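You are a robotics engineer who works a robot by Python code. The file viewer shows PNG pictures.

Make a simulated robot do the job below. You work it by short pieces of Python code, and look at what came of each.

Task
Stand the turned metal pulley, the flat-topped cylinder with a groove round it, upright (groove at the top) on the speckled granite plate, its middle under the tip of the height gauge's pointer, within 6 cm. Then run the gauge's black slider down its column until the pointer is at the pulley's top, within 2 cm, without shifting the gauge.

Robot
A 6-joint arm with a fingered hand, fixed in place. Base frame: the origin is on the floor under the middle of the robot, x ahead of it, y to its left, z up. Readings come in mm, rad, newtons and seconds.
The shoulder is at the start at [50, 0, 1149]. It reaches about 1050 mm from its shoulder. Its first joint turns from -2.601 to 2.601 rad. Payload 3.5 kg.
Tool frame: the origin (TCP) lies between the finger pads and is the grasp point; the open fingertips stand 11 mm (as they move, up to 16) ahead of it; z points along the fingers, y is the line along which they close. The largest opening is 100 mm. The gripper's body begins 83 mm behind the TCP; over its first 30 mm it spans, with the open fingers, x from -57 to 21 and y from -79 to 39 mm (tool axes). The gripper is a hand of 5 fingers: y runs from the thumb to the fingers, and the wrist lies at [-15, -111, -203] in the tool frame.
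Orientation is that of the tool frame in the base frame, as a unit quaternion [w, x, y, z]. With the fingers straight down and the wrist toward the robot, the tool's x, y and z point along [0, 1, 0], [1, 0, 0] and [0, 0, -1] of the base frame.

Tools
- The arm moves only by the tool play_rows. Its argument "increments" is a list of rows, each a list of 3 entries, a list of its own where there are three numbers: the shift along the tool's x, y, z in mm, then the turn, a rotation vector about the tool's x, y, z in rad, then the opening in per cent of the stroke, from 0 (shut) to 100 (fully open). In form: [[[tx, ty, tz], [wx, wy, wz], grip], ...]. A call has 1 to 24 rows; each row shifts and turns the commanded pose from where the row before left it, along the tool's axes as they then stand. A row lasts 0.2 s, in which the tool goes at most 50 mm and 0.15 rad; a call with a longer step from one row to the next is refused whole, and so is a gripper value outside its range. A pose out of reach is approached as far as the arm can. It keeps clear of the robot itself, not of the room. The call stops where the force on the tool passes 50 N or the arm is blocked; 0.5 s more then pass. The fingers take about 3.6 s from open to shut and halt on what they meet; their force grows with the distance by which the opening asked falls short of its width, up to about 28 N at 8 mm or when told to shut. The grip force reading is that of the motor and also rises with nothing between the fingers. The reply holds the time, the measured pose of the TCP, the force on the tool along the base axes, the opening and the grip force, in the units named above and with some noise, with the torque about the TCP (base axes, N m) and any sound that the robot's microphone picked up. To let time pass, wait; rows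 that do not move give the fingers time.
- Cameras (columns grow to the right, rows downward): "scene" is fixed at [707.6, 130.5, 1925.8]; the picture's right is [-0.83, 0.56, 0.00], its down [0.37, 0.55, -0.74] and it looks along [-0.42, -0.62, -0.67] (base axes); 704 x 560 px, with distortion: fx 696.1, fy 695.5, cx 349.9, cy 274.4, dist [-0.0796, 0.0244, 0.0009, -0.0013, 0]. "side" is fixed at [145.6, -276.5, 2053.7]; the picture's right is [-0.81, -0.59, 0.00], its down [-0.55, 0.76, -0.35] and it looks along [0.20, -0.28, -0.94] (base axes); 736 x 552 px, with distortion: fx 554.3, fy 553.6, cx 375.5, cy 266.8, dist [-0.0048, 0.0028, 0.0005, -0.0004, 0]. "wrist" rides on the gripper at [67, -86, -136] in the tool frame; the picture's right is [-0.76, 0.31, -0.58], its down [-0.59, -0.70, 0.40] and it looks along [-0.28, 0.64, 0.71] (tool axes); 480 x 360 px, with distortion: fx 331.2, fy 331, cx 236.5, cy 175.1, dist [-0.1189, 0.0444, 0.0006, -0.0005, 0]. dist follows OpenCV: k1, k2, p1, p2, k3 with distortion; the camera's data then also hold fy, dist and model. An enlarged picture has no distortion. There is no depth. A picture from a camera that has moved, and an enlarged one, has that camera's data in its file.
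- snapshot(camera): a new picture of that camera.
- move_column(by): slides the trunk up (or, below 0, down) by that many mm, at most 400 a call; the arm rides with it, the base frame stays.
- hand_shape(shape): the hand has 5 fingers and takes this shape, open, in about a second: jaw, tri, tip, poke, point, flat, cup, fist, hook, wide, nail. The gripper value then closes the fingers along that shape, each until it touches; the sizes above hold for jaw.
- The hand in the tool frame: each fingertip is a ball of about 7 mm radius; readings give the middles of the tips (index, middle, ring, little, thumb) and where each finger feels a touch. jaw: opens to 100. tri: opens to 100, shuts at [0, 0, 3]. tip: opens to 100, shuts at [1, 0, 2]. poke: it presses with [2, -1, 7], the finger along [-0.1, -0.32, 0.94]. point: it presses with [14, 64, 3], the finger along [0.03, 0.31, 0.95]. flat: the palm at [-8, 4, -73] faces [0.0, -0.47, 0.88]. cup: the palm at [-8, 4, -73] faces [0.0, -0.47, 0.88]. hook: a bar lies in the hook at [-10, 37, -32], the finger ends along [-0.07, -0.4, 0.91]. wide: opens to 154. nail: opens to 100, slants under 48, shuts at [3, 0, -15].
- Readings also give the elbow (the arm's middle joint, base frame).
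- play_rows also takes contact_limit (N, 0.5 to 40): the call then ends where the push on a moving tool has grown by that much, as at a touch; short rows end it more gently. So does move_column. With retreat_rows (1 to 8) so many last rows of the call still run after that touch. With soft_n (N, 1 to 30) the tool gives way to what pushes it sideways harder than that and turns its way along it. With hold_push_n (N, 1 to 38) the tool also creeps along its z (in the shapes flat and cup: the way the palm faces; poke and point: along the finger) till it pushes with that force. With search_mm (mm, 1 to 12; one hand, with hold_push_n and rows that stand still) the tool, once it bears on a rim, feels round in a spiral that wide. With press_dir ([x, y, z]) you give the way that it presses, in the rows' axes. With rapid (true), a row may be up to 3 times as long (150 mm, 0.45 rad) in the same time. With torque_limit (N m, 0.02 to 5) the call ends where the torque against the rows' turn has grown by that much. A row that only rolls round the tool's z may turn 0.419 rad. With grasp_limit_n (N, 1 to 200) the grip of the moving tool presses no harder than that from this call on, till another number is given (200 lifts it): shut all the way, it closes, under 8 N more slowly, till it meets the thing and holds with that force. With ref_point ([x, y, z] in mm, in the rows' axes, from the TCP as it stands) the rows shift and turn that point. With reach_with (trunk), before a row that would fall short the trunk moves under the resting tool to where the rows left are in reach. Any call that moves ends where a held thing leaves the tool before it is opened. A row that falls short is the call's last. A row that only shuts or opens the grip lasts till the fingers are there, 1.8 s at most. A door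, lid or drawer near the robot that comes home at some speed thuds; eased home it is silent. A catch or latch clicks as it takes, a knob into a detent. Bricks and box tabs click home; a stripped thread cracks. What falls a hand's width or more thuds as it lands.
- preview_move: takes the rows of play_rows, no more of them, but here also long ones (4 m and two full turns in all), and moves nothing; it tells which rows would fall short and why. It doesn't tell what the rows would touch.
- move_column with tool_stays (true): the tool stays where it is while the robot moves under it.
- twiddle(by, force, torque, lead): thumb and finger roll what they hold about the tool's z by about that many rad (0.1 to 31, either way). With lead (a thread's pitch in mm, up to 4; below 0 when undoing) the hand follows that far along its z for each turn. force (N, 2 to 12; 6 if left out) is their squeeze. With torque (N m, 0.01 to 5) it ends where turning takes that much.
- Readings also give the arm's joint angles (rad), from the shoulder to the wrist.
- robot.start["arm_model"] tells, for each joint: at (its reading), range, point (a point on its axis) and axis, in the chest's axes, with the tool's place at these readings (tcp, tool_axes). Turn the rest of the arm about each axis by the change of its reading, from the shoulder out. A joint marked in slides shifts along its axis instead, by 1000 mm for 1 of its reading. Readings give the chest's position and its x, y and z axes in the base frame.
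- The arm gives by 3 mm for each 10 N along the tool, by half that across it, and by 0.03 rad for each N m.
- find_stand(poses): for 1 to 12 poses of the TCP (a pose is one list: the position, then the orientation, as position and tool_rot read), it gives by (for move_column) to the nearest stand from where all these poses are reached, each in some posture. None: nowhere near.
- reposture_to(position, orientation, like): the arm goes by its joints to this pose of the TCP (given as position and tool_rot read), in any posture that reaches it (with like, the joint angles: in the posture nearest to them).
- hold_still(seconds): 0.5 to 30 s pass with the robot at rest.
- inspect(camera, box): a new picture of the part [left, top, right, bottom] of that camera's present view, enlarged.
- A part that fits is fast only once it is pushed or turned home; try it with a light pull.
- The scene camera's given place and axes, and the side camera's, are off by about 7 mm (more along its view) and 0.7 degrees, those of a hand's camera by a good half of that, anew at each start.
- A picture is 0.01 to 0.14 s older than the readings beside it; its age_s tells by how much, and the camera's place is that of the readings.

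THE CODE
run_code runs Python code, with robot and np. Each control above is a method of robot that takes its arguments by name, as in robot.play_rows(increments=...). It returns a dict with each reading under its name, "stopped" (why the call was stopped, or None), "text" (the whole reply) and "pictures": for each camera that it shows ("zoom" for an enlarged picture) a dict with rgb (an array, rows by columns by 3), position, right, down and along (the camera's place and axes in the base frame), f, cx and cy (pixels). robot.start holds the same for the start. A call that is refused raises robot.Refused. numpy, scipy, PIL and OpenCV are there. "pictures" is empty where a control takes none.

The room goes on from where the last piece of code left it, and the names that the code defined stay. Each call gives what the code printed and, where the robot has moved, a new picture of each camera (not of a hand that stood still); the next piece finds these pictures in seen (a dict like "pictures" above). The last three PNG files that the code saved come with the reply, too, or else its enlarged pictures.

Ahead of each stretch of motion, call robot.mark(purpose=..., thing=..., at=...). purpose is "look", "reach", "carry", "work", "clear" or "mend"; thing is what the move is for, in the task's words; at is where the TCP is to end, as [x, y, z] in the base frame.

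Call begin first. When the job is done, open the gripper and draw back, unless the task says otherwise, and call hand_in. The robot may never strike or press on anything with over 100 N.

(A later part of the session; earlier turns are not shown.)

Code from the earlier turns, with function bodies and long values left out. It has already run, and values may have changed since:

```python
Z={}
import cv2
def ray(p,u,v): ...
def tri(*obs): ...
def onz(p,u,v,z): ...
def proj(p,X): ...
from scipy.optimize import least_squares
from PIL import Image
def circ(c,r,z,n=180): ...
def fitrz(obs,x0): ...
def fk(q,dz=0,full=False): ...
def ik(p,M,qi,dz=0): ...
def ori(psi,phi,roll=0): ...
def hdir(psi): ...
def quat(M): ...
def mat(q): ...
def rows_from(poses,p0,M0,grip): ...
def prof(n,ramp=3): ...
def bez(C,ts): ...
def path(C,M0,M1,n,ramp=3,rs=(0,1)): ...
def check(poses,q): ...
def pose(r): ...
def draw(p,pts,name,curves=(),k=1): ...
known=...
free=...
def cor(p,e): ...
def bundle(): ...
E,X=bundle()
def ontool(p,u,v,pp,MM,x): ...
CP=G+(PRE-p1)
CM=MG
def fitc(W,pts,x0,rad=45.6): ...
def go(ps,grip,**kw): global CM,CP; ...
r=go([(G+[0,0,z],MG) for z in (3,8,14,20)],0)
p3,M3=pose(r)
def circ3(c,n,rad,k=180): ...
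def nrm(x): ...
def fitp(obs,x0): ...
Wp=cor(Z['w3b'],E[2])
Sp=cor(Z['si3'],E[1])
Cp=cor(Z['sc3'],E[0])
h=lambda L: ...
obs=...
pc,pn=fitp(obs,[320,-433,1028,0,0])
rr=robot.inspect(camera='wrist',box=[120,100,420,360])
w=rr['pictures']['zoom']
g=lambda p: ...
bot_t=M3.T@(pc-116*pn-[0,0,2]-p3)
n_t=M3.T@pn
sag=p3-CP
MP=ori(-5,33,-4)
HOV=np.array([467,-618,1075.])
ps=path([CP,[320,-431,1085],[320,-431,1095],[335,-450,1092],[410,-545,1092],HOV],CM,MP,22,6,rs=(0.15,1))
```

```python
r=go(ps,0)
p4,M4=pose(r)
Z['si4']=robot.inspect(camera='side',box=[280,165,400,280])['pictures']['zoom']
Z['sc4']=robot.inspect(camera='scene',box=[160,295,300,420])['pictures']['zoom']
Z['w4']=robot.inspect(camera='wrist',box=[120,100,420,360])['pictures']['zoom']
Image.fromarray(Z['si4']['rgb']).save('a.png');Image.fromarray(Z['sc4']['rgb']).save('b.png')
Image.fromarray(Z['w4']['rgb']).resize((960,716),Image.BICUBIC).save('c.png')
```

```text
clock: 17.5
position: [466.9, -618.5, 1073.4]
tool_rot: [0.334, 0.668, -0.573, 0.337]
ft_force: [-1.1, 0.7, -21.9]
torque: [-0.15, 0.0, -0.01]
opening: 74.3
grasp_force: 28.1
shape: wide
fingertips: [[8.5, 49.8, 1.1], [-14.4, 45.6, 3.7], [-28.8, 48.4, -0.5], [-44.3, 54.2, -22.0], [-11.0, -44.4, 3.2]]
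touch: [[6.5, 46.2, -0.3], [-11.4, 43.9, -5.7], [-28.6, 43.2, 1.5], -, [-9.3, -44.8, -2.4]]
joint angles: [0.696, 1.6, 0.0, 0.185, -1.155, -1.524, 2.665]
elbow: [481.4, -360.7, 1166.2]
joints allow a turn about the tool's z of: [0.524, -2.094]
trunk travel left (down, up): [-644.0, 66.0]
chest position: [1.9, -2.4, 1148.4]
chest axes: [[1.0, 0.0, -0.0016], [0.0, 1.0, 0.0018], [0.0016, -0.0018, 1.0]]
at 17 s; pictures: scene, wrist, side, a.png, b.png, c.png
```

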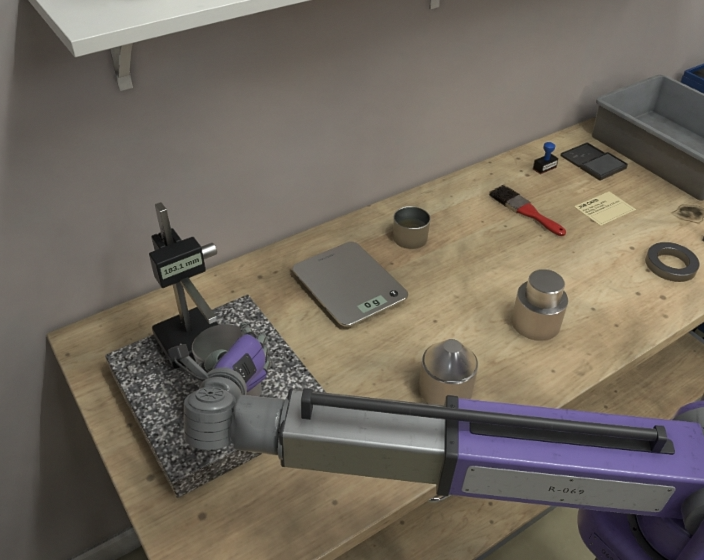

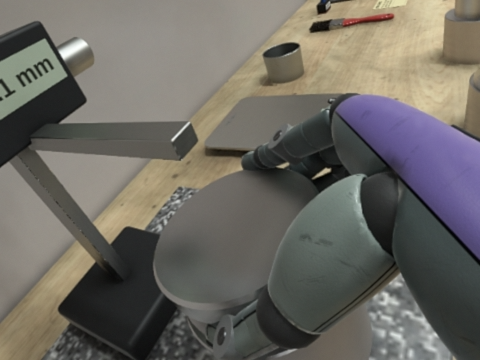

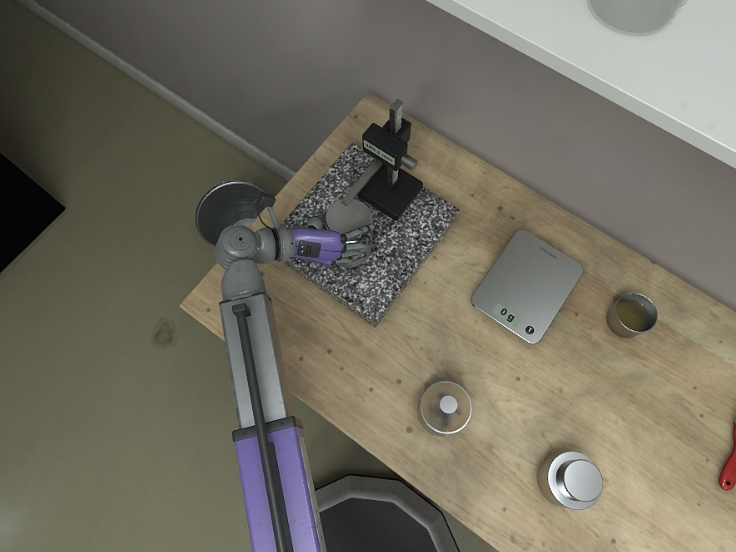

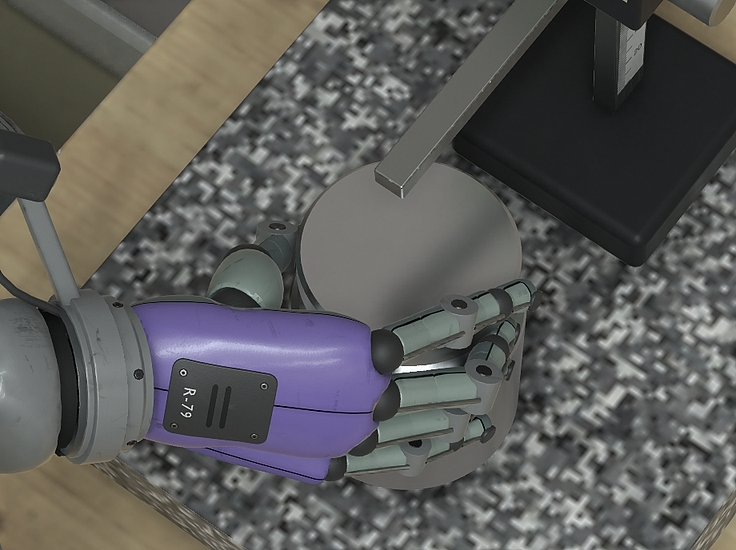

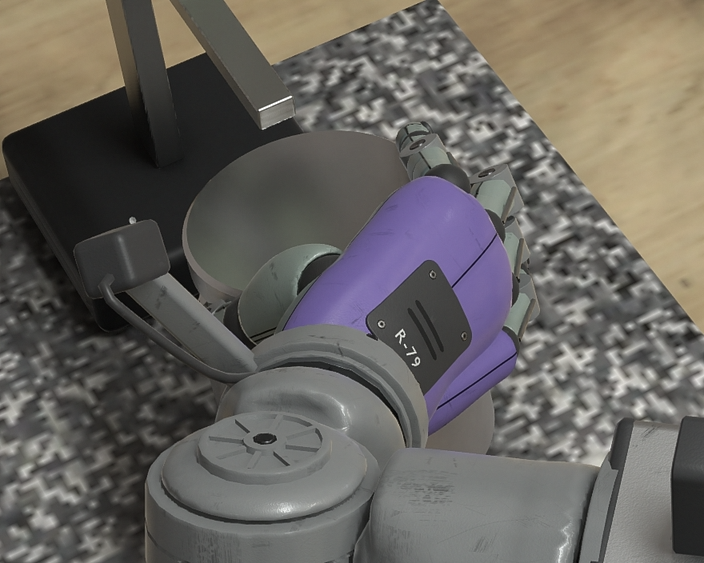

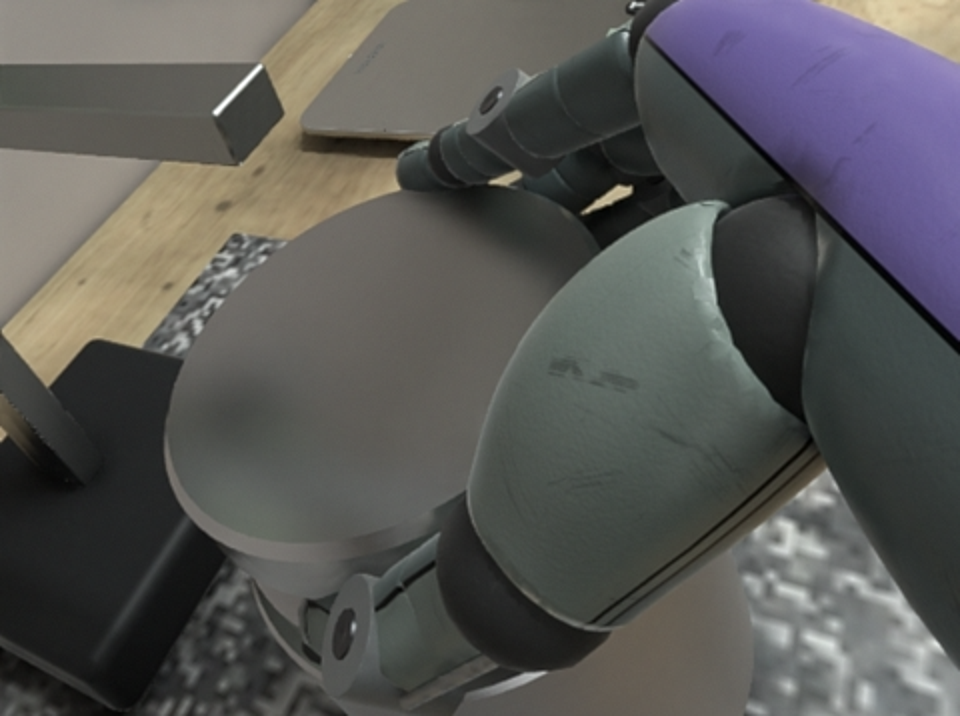

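```python
W4=seen['wrist'];R4=r
Wp=cor(Z['w4'],E[2]);Sp=cor(Z['si4'],E[1]);Cp=cor(Z['sc4'],E[0])
obs=[(Wp,0,43.8,h([(168,430),(182,365),(235,288),(305,232),(400,191),(560,206),(595,242),(184,482),(235,526),(310,543),(400,529)])),
     (Sp,0,43.8,[(302,255),(521,255),(332,188),(488,188),(330,322)]),
     (Cp,0,43.8,[(335,131),(187,228),(228,166),(208,275)]),
     (Wp,114,49.8,h([(753,650),(738,575),(747,705)])),(Sp,114,49.8,[(410,490),(470,473),(366,482)]),(Cp,114,49.8,[(494,420)])]
pc,pn=fitp(obs,[467,-618,1083,0,0]);b=circ3(pc-116*pn,pn,48);print(pc,pn,np.degrees(np.arccos(pn[2])),'lowest',b[b[:,2].argmin()],'bottom centre',pc-116*pn)
print('tip',tri((Wp,119,44.5),(Sp,389,178),(Cp,276,104)),tri((Wp,119,44.5),(Sp,389,178)))
print('base corner',tri((Wp,47,170),(cor(Z['si_g'],E[1]),481,352)))
print('plate corner',tri((Wp,117,116.5),(cor(Z['si_g'],E[1]),606,447)))
for P_,nm,k in((Wp,'a.png',2),(Sp,'b.png',1)):
    draw(P_,pc,nm,[circ3(pc,pn,43.8),circ3(pc-43*pn,pn,49.8),circ3(pc-114*pn,pn,49.8)],k=k)
Z['w4s']=robot.inspect(camera='wrist',box=[0,10,210,180])['pictures']['zoom']
Image.fromarray(Z['w4s']['rgb']).resize((960,716),Image.BICUBIC).save('c.png')
```

```text
[ 2.6  2.6  1.4 -0.1 -1.3 -0.3  0.6  1.7  0.8  0.8  1.  -0.6  1.6 -0.8
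 -0.   2.6  0.5 -1.5 -0.5 -2.1  0.2 -1.6  1.5  1.6  0.4  1.5  0.5]
[ 464.23 -620.18 1080.5 ] [ 0.03 -0.12  0.99] 6.871679551586308 lowest [ 472.94 -652.81  959.59] bottom centre [ 460.45 -606.82  965.33]
tip (array([ 468.7 , -619.64, 1139.74]), [1.8, 0.8, 1.6]) (array([ 469.66, -619.84, 1139.63]), [1.1, 1.1])
base corner (array([ 417.12, -821.61,  974.61]), [1.0, 1.0])
plate corner (array([ 320.51, -826.33,  946.16]), [2.1, 2.1])
at 17 s; pictures: a.png, b.png, c.png
```

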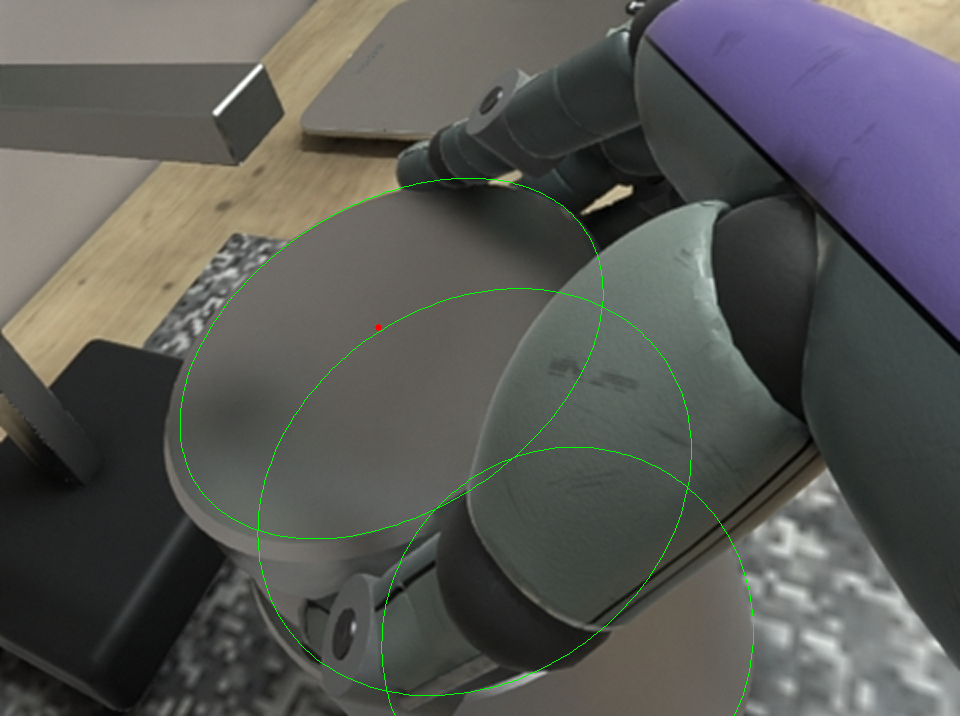

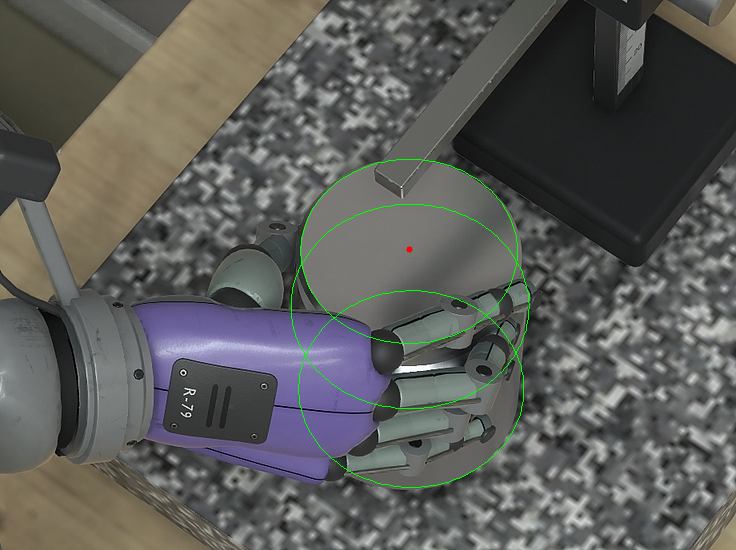

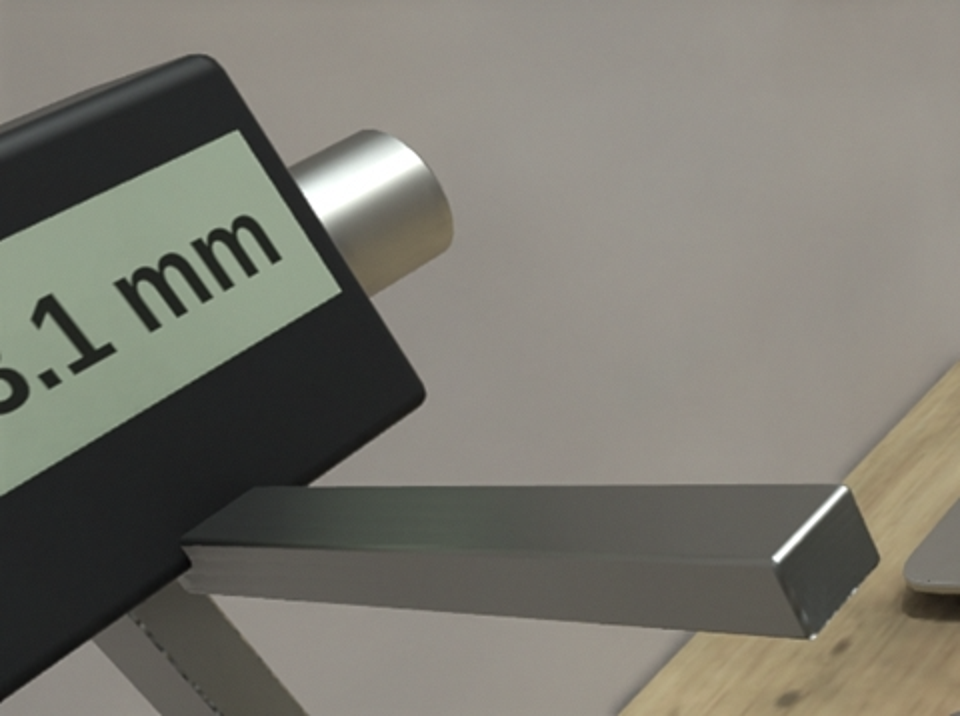

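```python
C0=CP.copy()
offs=[(2,-3,-1.5),(4.5,-7.5,-4),(6.5,-11,-7),(7,-12,-10.5),(6.5,-10.5,-13.5),(5.5,-7.5,-16.5),(4.7,-4.5,-19.5),(4,-2,-22.5),(4,-1,-25),(4,-1,-27)]
r=go([(C0+o,MP) for o in offs],0,contact_limit=20)
Z['w5']=robot.inspect(camera='wrist',box=[120,100,420,360])['pictures']['zoom']
Z['si5']=robot.inspect(camera='side',box=[280,165,400,280])['pictures']['zoom']
```

```text
clock: 20.3
position: [470.8, -618.9, 1058.3]
tool_rot: [0.339, 0.667, -0.569, 0.341]
ft_force: [1.6, 1.7, -12.2]
torque: [-0.32, -0.17, 0.04]
opening: 74.6
grasp_force: 28.1
shape: wide
fingertips: [[9.2, 50.6, 1.9], [-13.5, 45.6, 3.7], [-28.1, 47.4, 1.0], [-44.3, 54.2, -22.0], [-9.3, -43.4, 2.7]]
touch: [[7.1, 45.8, -0.8], [-11.2, 44.5, -6.0], [-27.6, 42.9, 0.6], -, [-8.3, -44.3, -1.6]]
joint angles: [0.691, 1.571, 0.0, 0.187, -1.169, -1.511, 2.7]
elbow: [486.4, -362.2, 1148.1]
joints allow a turn about the tool's z of: [0.349, -2.094]
trunk travel left (down, up): [-644.0, 66.0]
chest position: [1.9, -1.2, 1148.0]
chest axes: [[1.0, -0.0001, -0.0014], [0.0001, 1.0, 0.0011], [0.0014, -0.0011, 1.0]]
stopped in row 10: the force on the tool changed by as much as was asked; the commanded pose now lies on the row's line, as far along as the tool got
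at 20 s; pictures: scene, wrist, side, 047_zoom.png, 048_zoom.png
```

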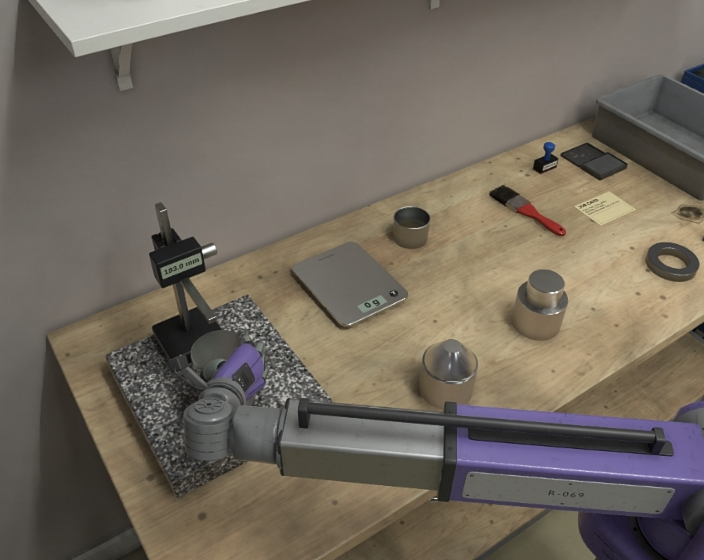

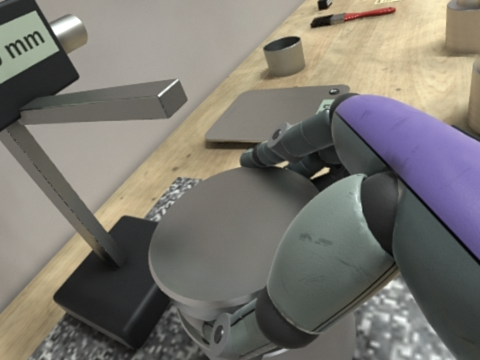

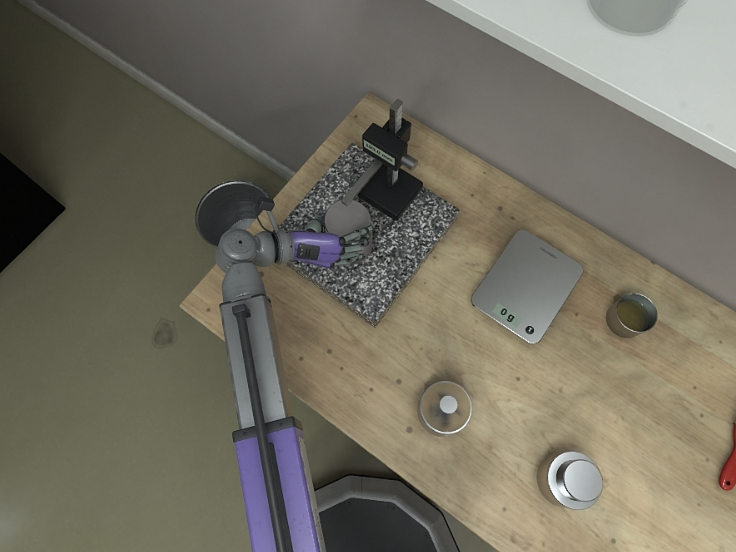

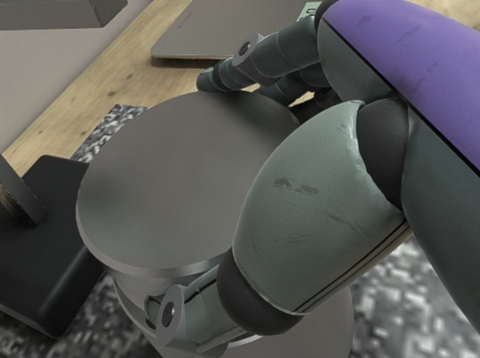

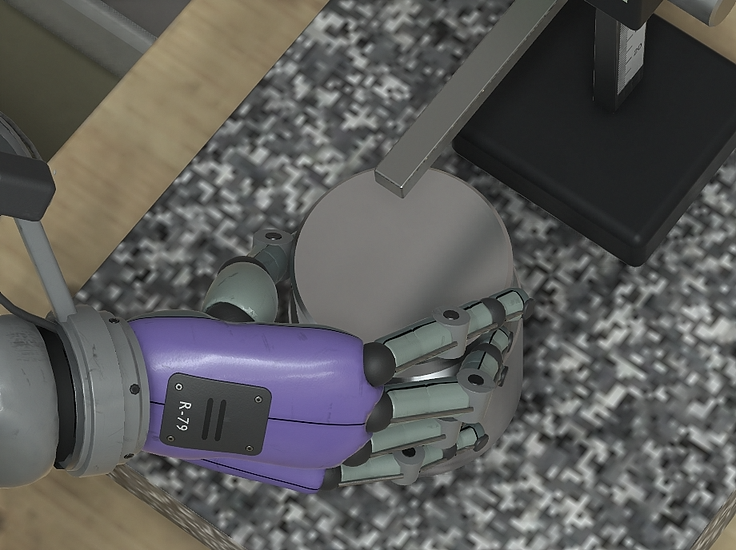

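```python
Wp=cor(Z['w5'],E[2]);Sp=cor(Z['si5'],E[1])
obs=[(Wp,0,43.8,[(77,205),(86,170),(115,133),(150,108),(200,92),(270,99),(297,120),(90,241),(120,262),(155,268),(200,261)]),
     (Sp,0,43.8,[(295,263),(513,265),(325,197),(480,197),(310,310)]),
     (Wp,114,49.8,[(353,325),(349,288)]),(Sp,114,49.8,[(410,486),(470,468),(523,385)])]
pc,pn=fitp(obs,[467,-618,1070,0,0]);b=circ3(pc-116*pn,pn,48);print(pc,pn,np.degrees(np.arccos(pn[2])),'lowest',b[b[:,2].argmin()],'bottom centre',pc-116*pn)
print(robot.preview_move(increments=[[[0,0,0],[0,0,0],0]])['text'])
p5,M5=pose(r);print(p5+np.array(r['fingertips'])@M5.T)
```

```text
[ 1.6  1.8  0.9  0.2 -1.6  0.1  2.   0.6  0.2  0.1  0.3  0.2  1.6 -0.2
 -1.1 -0.1 -1.  -1.8  3.6  1.5 -1.3]
[ 468.15 -619.82 1066.8 ] [ 0.02 -0.03  1.  ] 1.869158719080969 lowest [ 492.31 -656.82  949.3 ] bottom centre [ 466.05 -616.67  950.86]
every row is in reach
fingertips at the last pose, as now bent (base frame): [[423.0, -633.0, 1064.0], [425.0, -622.0, 1044.0], [420.0, -612.0, 1034.0], [411.0, -585.0, 1033.0], [514.0, -613.0, 1043.0]]
[[ 421.92 -631.55 1068.26]
 [ 424.28 -620.47 1047.89]
 [ 420.56 -610.71 1037.18]
 [ 410.29 -583.66 1036.36]
 [ 512.86 -610.94 1046.24]]
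at 20 s; pictures: scene, wrist, side
```

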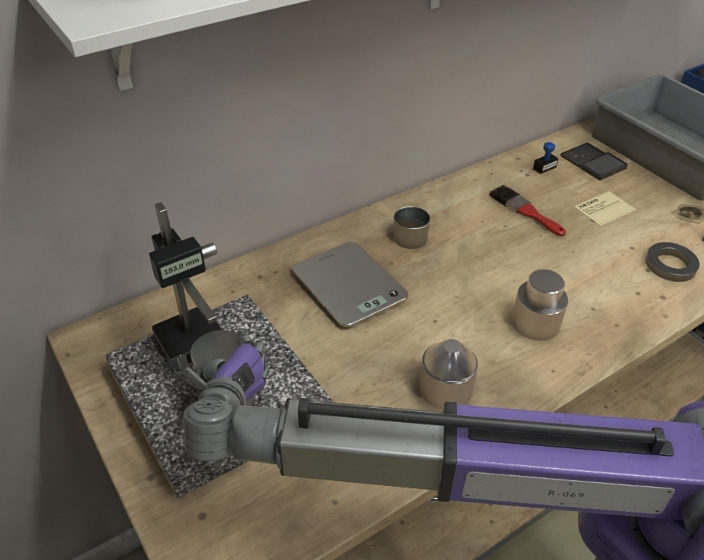

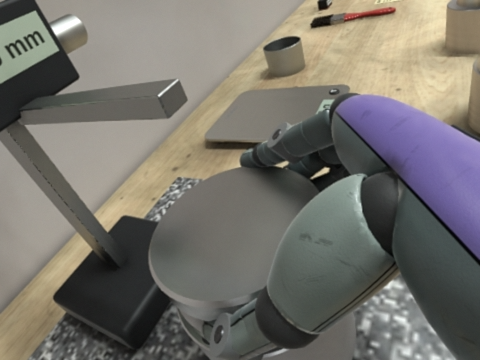

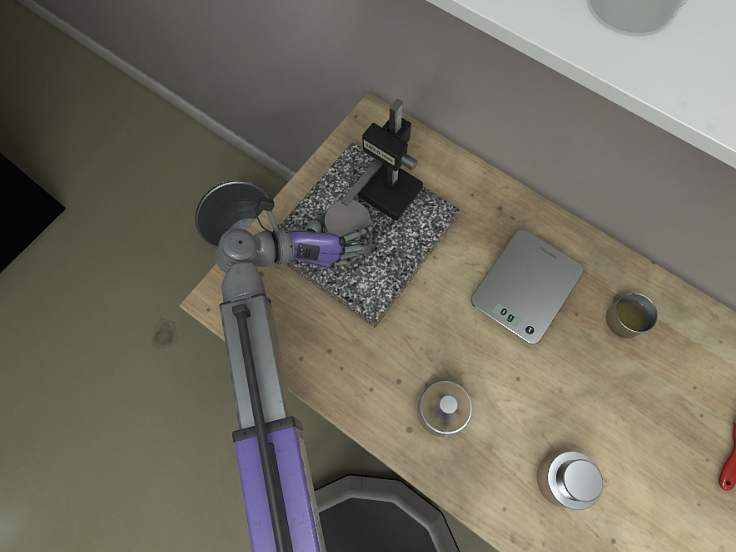

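```python
CP=np.array([471.2,-620.0,1054.8]);CM=MP
r=go([(CP+[-0.8,1.2,-2],MP),(CP+[-1.5,2.5,-4],MP)],0)
if -8<r['ft_force'][2]<15:
    robot.mark(purpose='clear',thing='turned metal pulley',at=[468,-590,1130])
    r=go([(CP,MP)],82)
Z['w6']=robot.inspect(camera='wrist',box=[120,100,420,360])['pictures']['zoom']
Z['si6']=robot.inspect(camera='side',box=[280,165,400,280])['pictures']['zoom']
```

```text
clock: 21.0
position: [468.4, -617.1, 1057.2]
tool_rot: [0.339, 0.669, -0.567, 0.341]
ft_force: [4.1, 0.3, -5.3]
torque: [-0.35, 0.05, 0.13]
opening: 74.5
grasp_force: 28.1
shape: wide
fingertips: [[10.5, 49.5, 2.1], [-13.5, 45.6, 3.7], [-26.8, 46.8, 0.9], [-44.3, 54.2, -22.0], [-8.3, -44.6, 3.2]]
touch: [[7.6, 45.5, 0.3], [-10.1, 44.4, -6.4], [-26.0, 42.2, 1.0], -, [-8.9, -45.4, -1.2]]
joint angles: [0.691, 1.567, 0.0, 0.185, -1.169, -1.508, 2.7]
elbow: [487.0, -359.3, 1144.7]
joints allow a turn about the tool's z of: [0.349, -2.094]
trunk travel left (down, up): [-644.0, 66.0]
chest position: [1.9, -0.7, 1148.2]
chest axes: [[1.0, 0.0002, -0.0014], [-0.0002, 1.0, 0.0007], [0.0014, -0.0007, 1.0]]
clock: 25.1
position: [470.3, -616.8, 1057.5]
tool_rot: [0.338, 0.669, -0.57, 0.337]
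ft_force: [0.5, 0.0, -0.3]
mean force: [-0.05, 0.08, -2.52]
torque: [-0.01, 0.04, -0.01]
opening: 126.0
grasp_force: 0.0
shape: wide
fingertips: [[6.1, 69.3, -8.3], [-11.4, 69.9, -4.3], [-28.0, 70.5, -8.1], [-45.2, 69.1, -34.2], [-0.9, -70.5, -4.0]]
joint angles: [0.689, 1.571, 0.0, 0.188, -1.162, -1.518, 2.691]
elbow: [487.5, -361.1, 1149.7]
joints allow a turn about the tool's z of: [0.349, -2.094]
trunk travel left (down, up): [-644.0, 66.0]
chest position: [1.3, 0.6, 1147.8]
chest axes: [[1.0, 0.0, -0.0006], [0.0, 1.0, 0.0005], [0.0006, -0.0005, 1.0]]
at 25 s; pictures: scene, wrist, side, 054_zoom.png, 055_zoom.png
```

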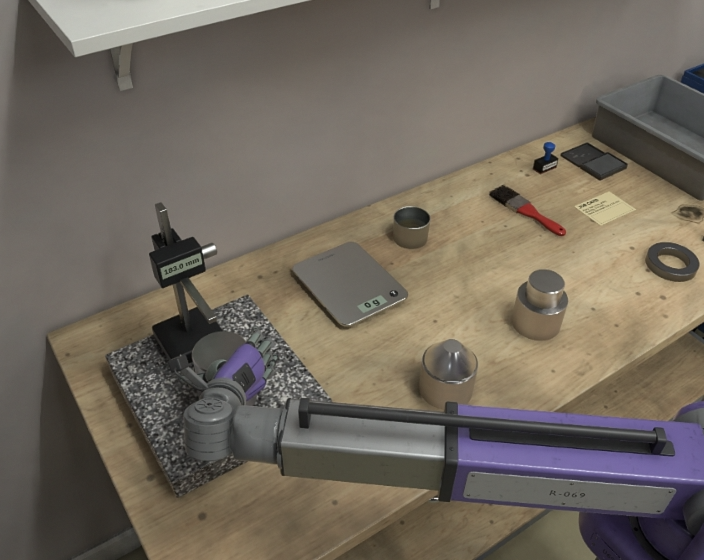

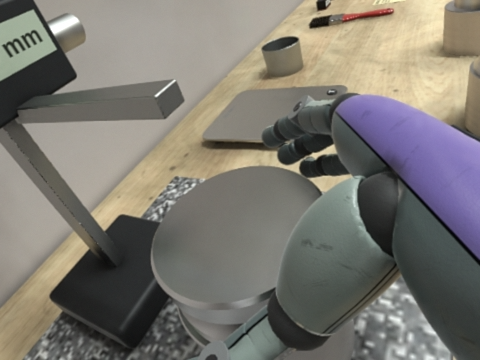

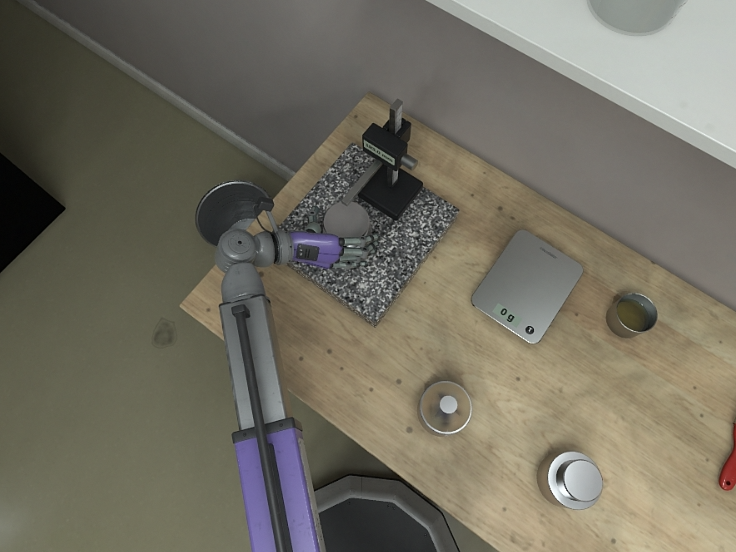

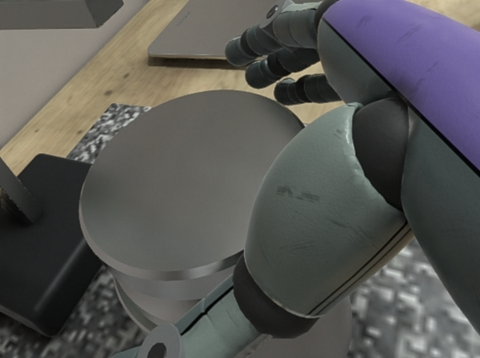

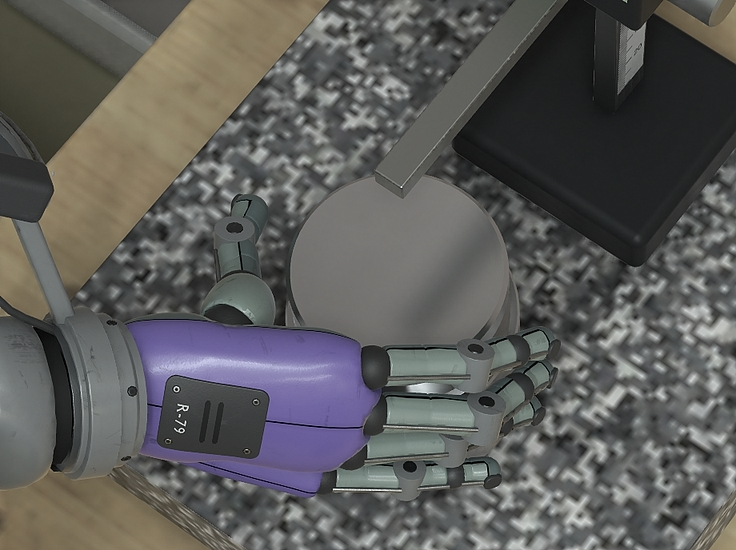

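```python
CP,_=pose(r);CM=MP;p6,M6=pose(r)
Wp=cor(Z['w6'],E[2]);Sp=cor(Z['si6'],E[1])
print('pulley',onz(Sp,398,272,1065))
tips6=p6+np.array(r['fingertips'])@M6.T
known+= [(tips6[4],[('si',Z['si6'],250,208)]),(tips6[0],[('si',Z['si6'],541,342),('w',Z['w6'],237,53)]),(tips6[3],[('si',Z['si6'],485,471)])]
free['tip']+=[('w',Z['w4'],119,44.5)]
free['dTR']+=[('w',Z['w4s'],120,65)]
free['pb-']+=[('w',Z['w4'],117,116.5)]
E,X=bundle()
for n in ('tip','coltop','dTL','dTR','sF+','sF-','sB-','sB+','pb-','corner'):print(n,X[n])
print('pulley',onz(cor(Z['si6'],E[1]),398,272,1065))
MS=ori(-15,50,-20);print('finger',MS@[-0.1,-0.32,0.94],'tip off',MS@[2,-1,7],'cam',MS@[67,-86,-136],'wrist',MS@[-15,-111,-203])
H1=np.array([468,-680,1232.])
ps=path([CP,[468,-570,1085],[466,-560,1190],[466,-610,1235],H1],CM,MS,12,3,rs=(0.2,1))
ps2=[(np.array([468,-745,z]),MS) for z in (1215,1190,1150,1120.)]
check(ps+ps2,r['joint angles'])
print(robot.preview_move(increments=rows_from(ps+ps2,CP,CM,82))['text'])
```

```text
pulley [ 466.76 -614.75 1065.  ]
cost 14.727821347007206 140
tip [ 470.18 -618.55 1140.95]
coltop [ 469.88 -777.65 1259.74]
dTL [ 505.08 -727.19 1182.63]
dTR [ 435.38 -728.24 1182.35]
sF+ [ 508.97 -729.41 1192.33]
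sF- [ 430.24 -729.89 1192.46]
sB- [ 431.28 -762.68 1191.45]
sB+ [ 508.98 -763.13 1191.06]
pb- [ 321.92 -827.44  946.69]
corner [ 321.86 -509.05  948.88]
pulley [ 468.96 -615.39 1065.  ]
finger [ 0.37 -0.36 -0.85] tip off [ 3.04 -5.06 -4.37] cam [ 84.22  86.47 125.74] wrist [ 51.7  190.23 122.04]
[ 470. -611. 1061.] [ 0.68  1.58  0.    0.19 -1.16 -1.52  2.69] True wrist [ 563. -420. 1153.]
[ 469. -602. 1071.] [ 0.67  1.59  0.    0.18 -1.16 -1.54  2.68] True wrist [ 563. -410. 1163.]
[ 469. -591. 1089.] [ 0.66  1.62  0.    0.17 -1.16 -1.56  2.66] True wrist [ 562. -400. 1180.]
[ 468. -583. 1115.] [ 0.66  1.66  0.    0.17 -1.15 -1.56  2.58] True wrist [ 557. -391. 1209.]
[ 467. -581. 1142.] [ 0.66  1.71  0.    0.16 -1.14 -1.56  2.47] True wrist [ 550. -388. 1240.]
[ 467. -586. 1169.] [ 0.67  1.76  0.    0.16 -1.12 -1.55  2.35] True wrist [ 544. -392. 1271.]
[ 467. -597. 1194.] [ 0.69  1.8   0.    0.17 -1.1  -1.53  2.24] True wrist [ 538. -404. 1300.]
[ 467. -616. 1214.] [ 0.72  1.84  0.    0.19 -1.07 -1.5   2.13] True wrist [ 532. -422. 1324.]
[ 467. -640. 1227.] [ 0.75  1.86  0.    0.2  -1.03 -1.47  2.03] True wrist [ 527. -447. 1342.]
[ 467. -660. 1231.] [ 0.78  1.86  0.    0.22 -1.01 -1.44  1.96] True wrist [ 523. -468. 1350.]
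[ 468. -673. 1232.] [ 0.8   1.86  0.    0.23 -0.99 -1.42  1.92] True wrist [ 521. -483. 1353.]
[ 468. -680. 1232.] [ 0.8   1.86  0.    0.23 -0.98 -1.41  1.89] True wrist [ 520. -490. 1354.]
[ 468 -745 1215] [ 0.87  1.82  0.    0.27 -0.96 -1.34  1.89] True wrist [ 520. -555. 1337.]
[ 468 -745 1190] [ 0.87  1.79  0.    0.27 -0.97 -1.32  1.92] True wrist [ 520. -555. 1312.]
[ 468 -745 1150] [ 0.87  1.74  0.    0.26 -0.98 -1.29  1.97] True wrist [ 520. -555. 1272.]
[ 468. -745. 1120.] [ 0.87  1.7   0.    0.25 -0.99 -1.27  2.  ] True wrist [ 520. -555. 1242.]
every row is in reach
fingertips at the last pose, as now bent (base frame): [[411.0, -779.0, 1138.0], [402.0, -772.0, 1125.0], [393.0, -759.0, 1118.0], [380.0, -732.0, 1127.0], [526.0, -708.0, 1100.0]]
at 25 s; pictures: scene, wrist, side
```

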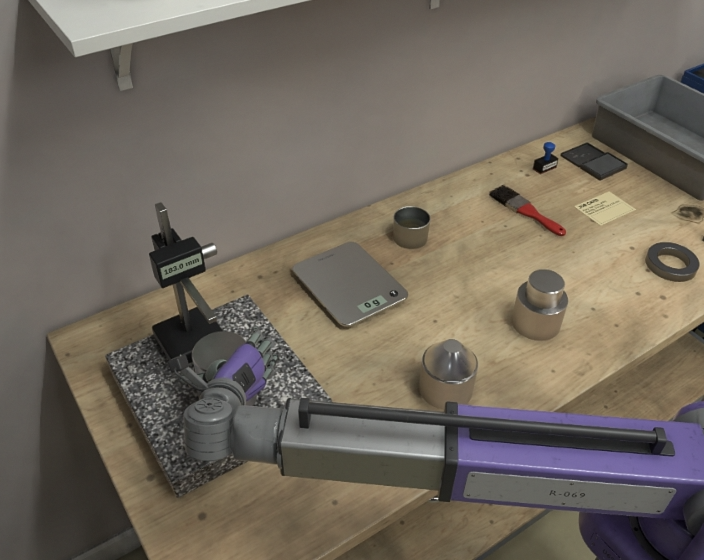

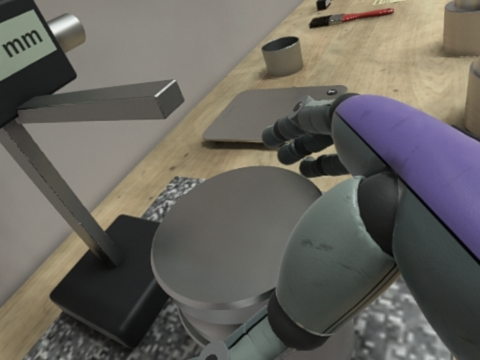

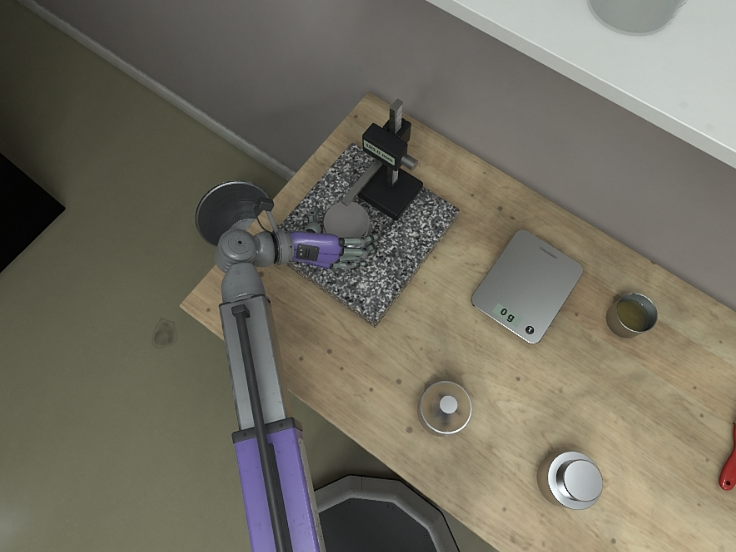

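```python
robot.mark(purpose='reach',thing="height gauge's black slider",at=[468,-745,1197])
r=go(ps,82)
if not r['stopped']:
    r=robot.hand_shape(shape='poke');print(r['text'])
Z['si7']=robot.inspect(camera='side',box=[290,90,440,230])['pictures']['zoom']
Z['sc7']=robot.inspect(camera='scene',box=[110,190,260,330])['pictures']['zoom']
```

```text
clock: 27.9
position: [466.4, -681.6, 1225.1]
tool_rot: [0.252, 0.834, -0.435, 0.227]
ft_force: [0.8, -0.3, -0.2]
torque: [0.03, -0.01, 0.01]
opening: 125.9
grasp_force: 0.1
shape: wide
fingertips: [[6.1, 69.3, -8.3], [-11.4, 69.9, -4.3], [-28.0, 70.5, -8.1], [-42.4, 66.2, -29.9], [0.3, -71.0, -4.2]]
joint angles: [0.808, 1.857, 0.0, 0.227, -0.981, -1.405, 1.892]
elbow: [454.8, -422.0, 1320.9]
joints allow a turn about the tool's z of: [1.396, -4.189]
trunk travel left (down, up): [-644.0, 66.0]
chest position: [1.2, 0.4, 1147.8]
chest axes: [[1.0, 0.0, -0.0004], [0.0, 1.0, 0.0007], [0.0004, -0.0007, 1.0]]
clock: 29.5
position: [466.4, -681.1, 1225.1]
tool_rot: [0.253, 0.834, -0.434, 0.228]
ft_force: [0.7, -0.5, 0.0]
torque: [0.0, -0.02, -0.06]
opening: 0.1
grasp_force: 0.0
shape: poke
fingertips: [[1.3, 8.7, 2.3], [-9.4, -7.3, -24.6], [-24.0, -14.7, -36.3], [-37.0, -14.6, -39.2], [8.7, 0.2, -37.4]]
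joint angles: [0.808, 1.857, 0.0, 0.227, -0.983, -1.405, 1.894]
elbow: [454.8, -422.0, 1320.9]
trunk travel left (down, up): [-644.0, 66.0]
chest position: [1.2, 0.4, 1147.8]
chest axes: [[1.0, 0.0, -0.0005], [0.0, 1.0, 0.0006], [0.0005, -0.0006, 1.0]]
at 29 s; pictures: scene, wrist, side, 061_zoom.png, 062_zoom.png
```

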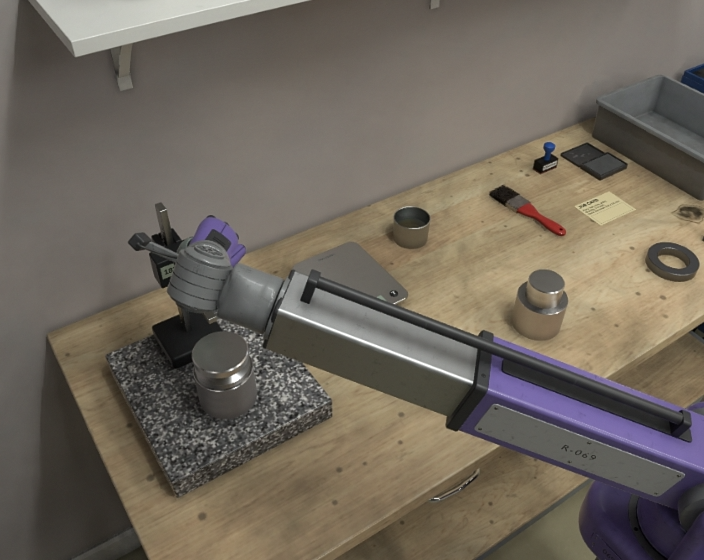

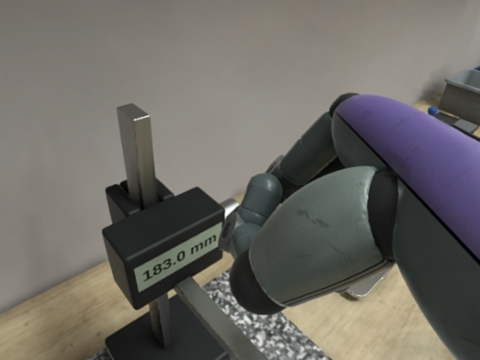

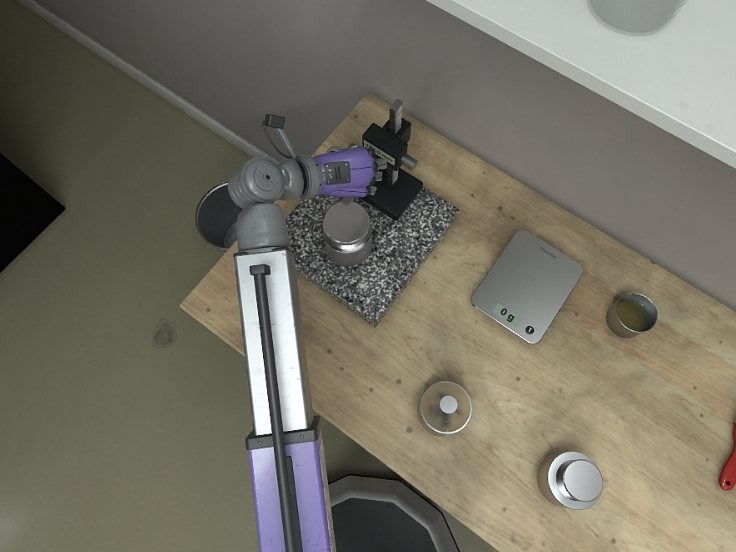

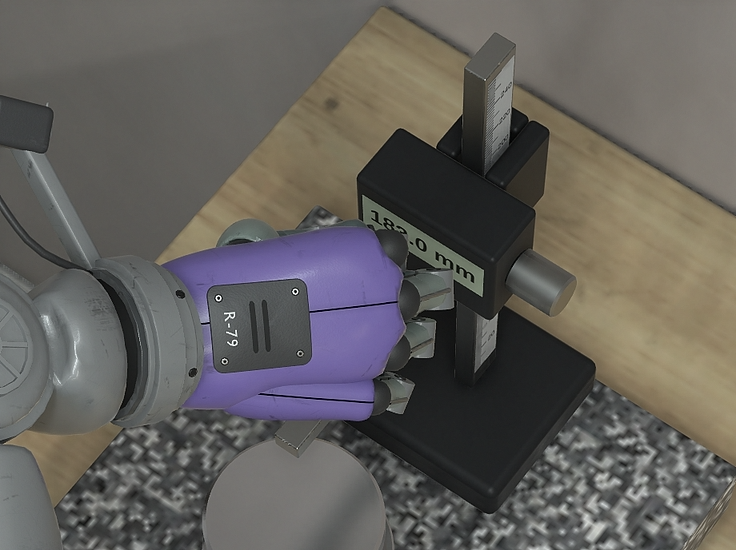

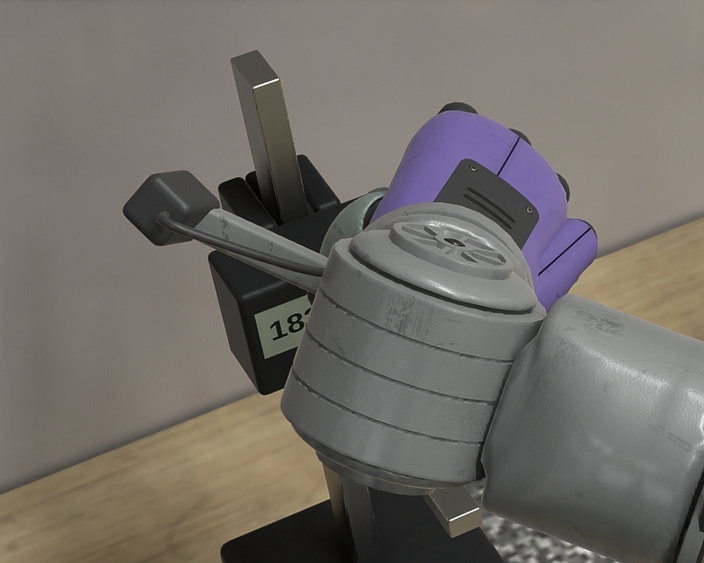

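```python
p7,M7=pose(r);CP=p7.copy();CM=MS
Z['w7']=robot.inspect(camera='wrist',box=[60,90,300,320])['pictures']['zoom']
Wp=cor(Z['w7'],E[2])
draw(Wp,np.array([X[n] for n in ('coltop','dTL','dTR','sF+','sF-','sB-','sB+')]+[[469.5,-745,1193]]),'a.png',k=2)
print((np.array(r['fingertips'])@M7.T))
W7=cor(seen['wrist'],E[2])
print(tri((W7,133,111),(cor(Z['si_g'],E[1]),389,83)),tri((W7,134.5,269),(cor(Z['si_g'],E[1]),277,205)))
print('pulley top',tri((cor(seen['scene'],E[0]),220,352.5),(cor(seen['side'],E[1]),346.5,221.5)))
```

```text
[[ -6.26  -6.53   0.96]
 [ -2.71  24.59  11.62]
 [ -5.96  44.39  10.18]
 [-13.26  54.05   4.63]
 [ -1.66  17.79  33.99]]
(array([ 470.06, -777.86, 1259.55]), [0.0, 0.0]) (array([ 505.42, -727.65, 1182.13]), [0.2, 0.2])
pulley top (array([ 469.46, -616.65, 1062.56]), [0.6, 0.6])
at 29 s; pictures: a.png
```

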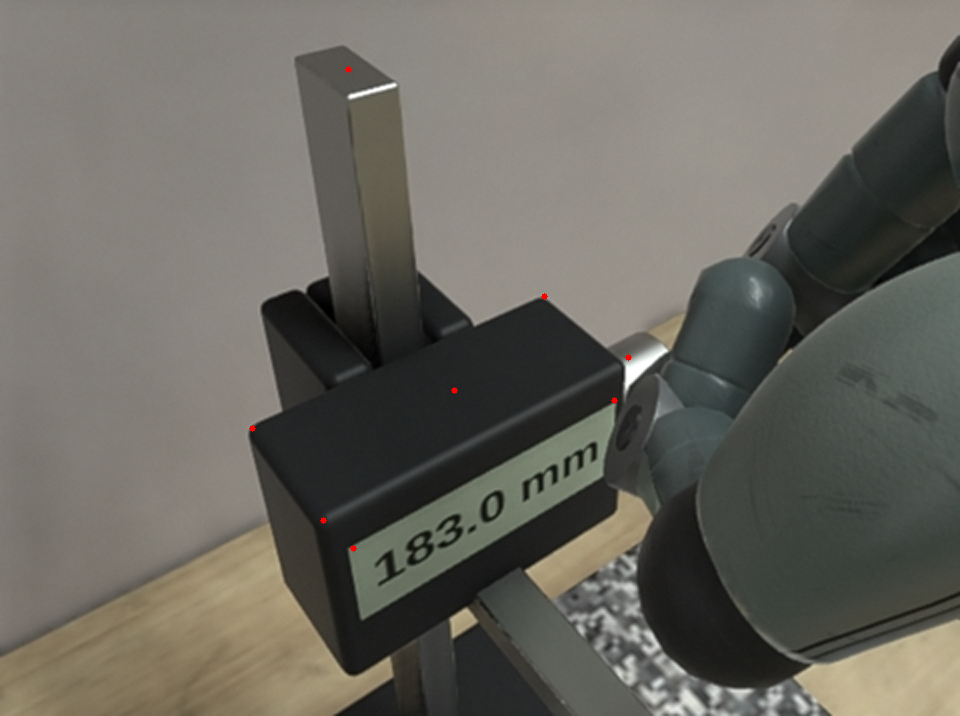

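```python
T=np.array([475.8,-740,1206.])
r=go(path([CP,[474,-732,1227],T],CM,MS,6,2),100)
tipw=pose(r)[0]+pose(r)[1]@np.array(r['fingertips'][0]);print('tip',tipw)
if not r['stopped'] and np.linalg.norm(tipw[:2]-[469.5,-746.5])<5:
    robot.mark(purpose='work',thing="height gauge's black slider",at=[476,-740,1130])
    r=go([(T-[0,0,5*(i+1)],MS) for i in range(13)],100,contact_limit=15)
Z['w8']=robot.inspect(camera='wrist',box=[100,110,380,360])['pictures']['zoom']
Z['si8']=robot.inspect(camera='side',box=[290,90,440,230])['pictures']['zoom']
Z['sc8']=robot.inspect(camera='scene',box=[100,230,290,420])['pictures']['zoom']
```

```text
clock: 31.2
position: [477.1, -741.9, 1204.8]
tool_rot: [0.253, 0.834, -0.434, 0.228]
ft_force: [0.5, -0.3, 0.0]
torque: [0.01, -0.01, -0.03]
opening: 0.1
grasp_force: 0.0
shape: poke
fingertips: [[2.8, 2.0, 0.6], [-9.0, -10.2, -30.5], [-23.7, -16.9, -41.5], [-34.4, -15.5, -48.3], [5.6, -3.7, -38.8]]
joint angles: [0.855, 1.812, 0.0, 0.271, -0.972, -1.342, 1.906]
elbow: [464.7, -477.1, 1302.6]
joints allow a turn about the tool's z of: [0.524, -3.491]
trunk travel left (down, up): [-644.0, 66.0]
chest position: [1.2, 0.3, 1147.8]
chest axes: [[1.0, 0.0, -0.0005], [0.0, 1.0, 0.0007], [0.0005, -0.0007, 1.0]]
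tip [ 476.97 -744.97 1206.47]
at 31 s; pictures: scene, wrist, side, 066_zoom.png, 067_zoom.png, 068_zoom.png
```

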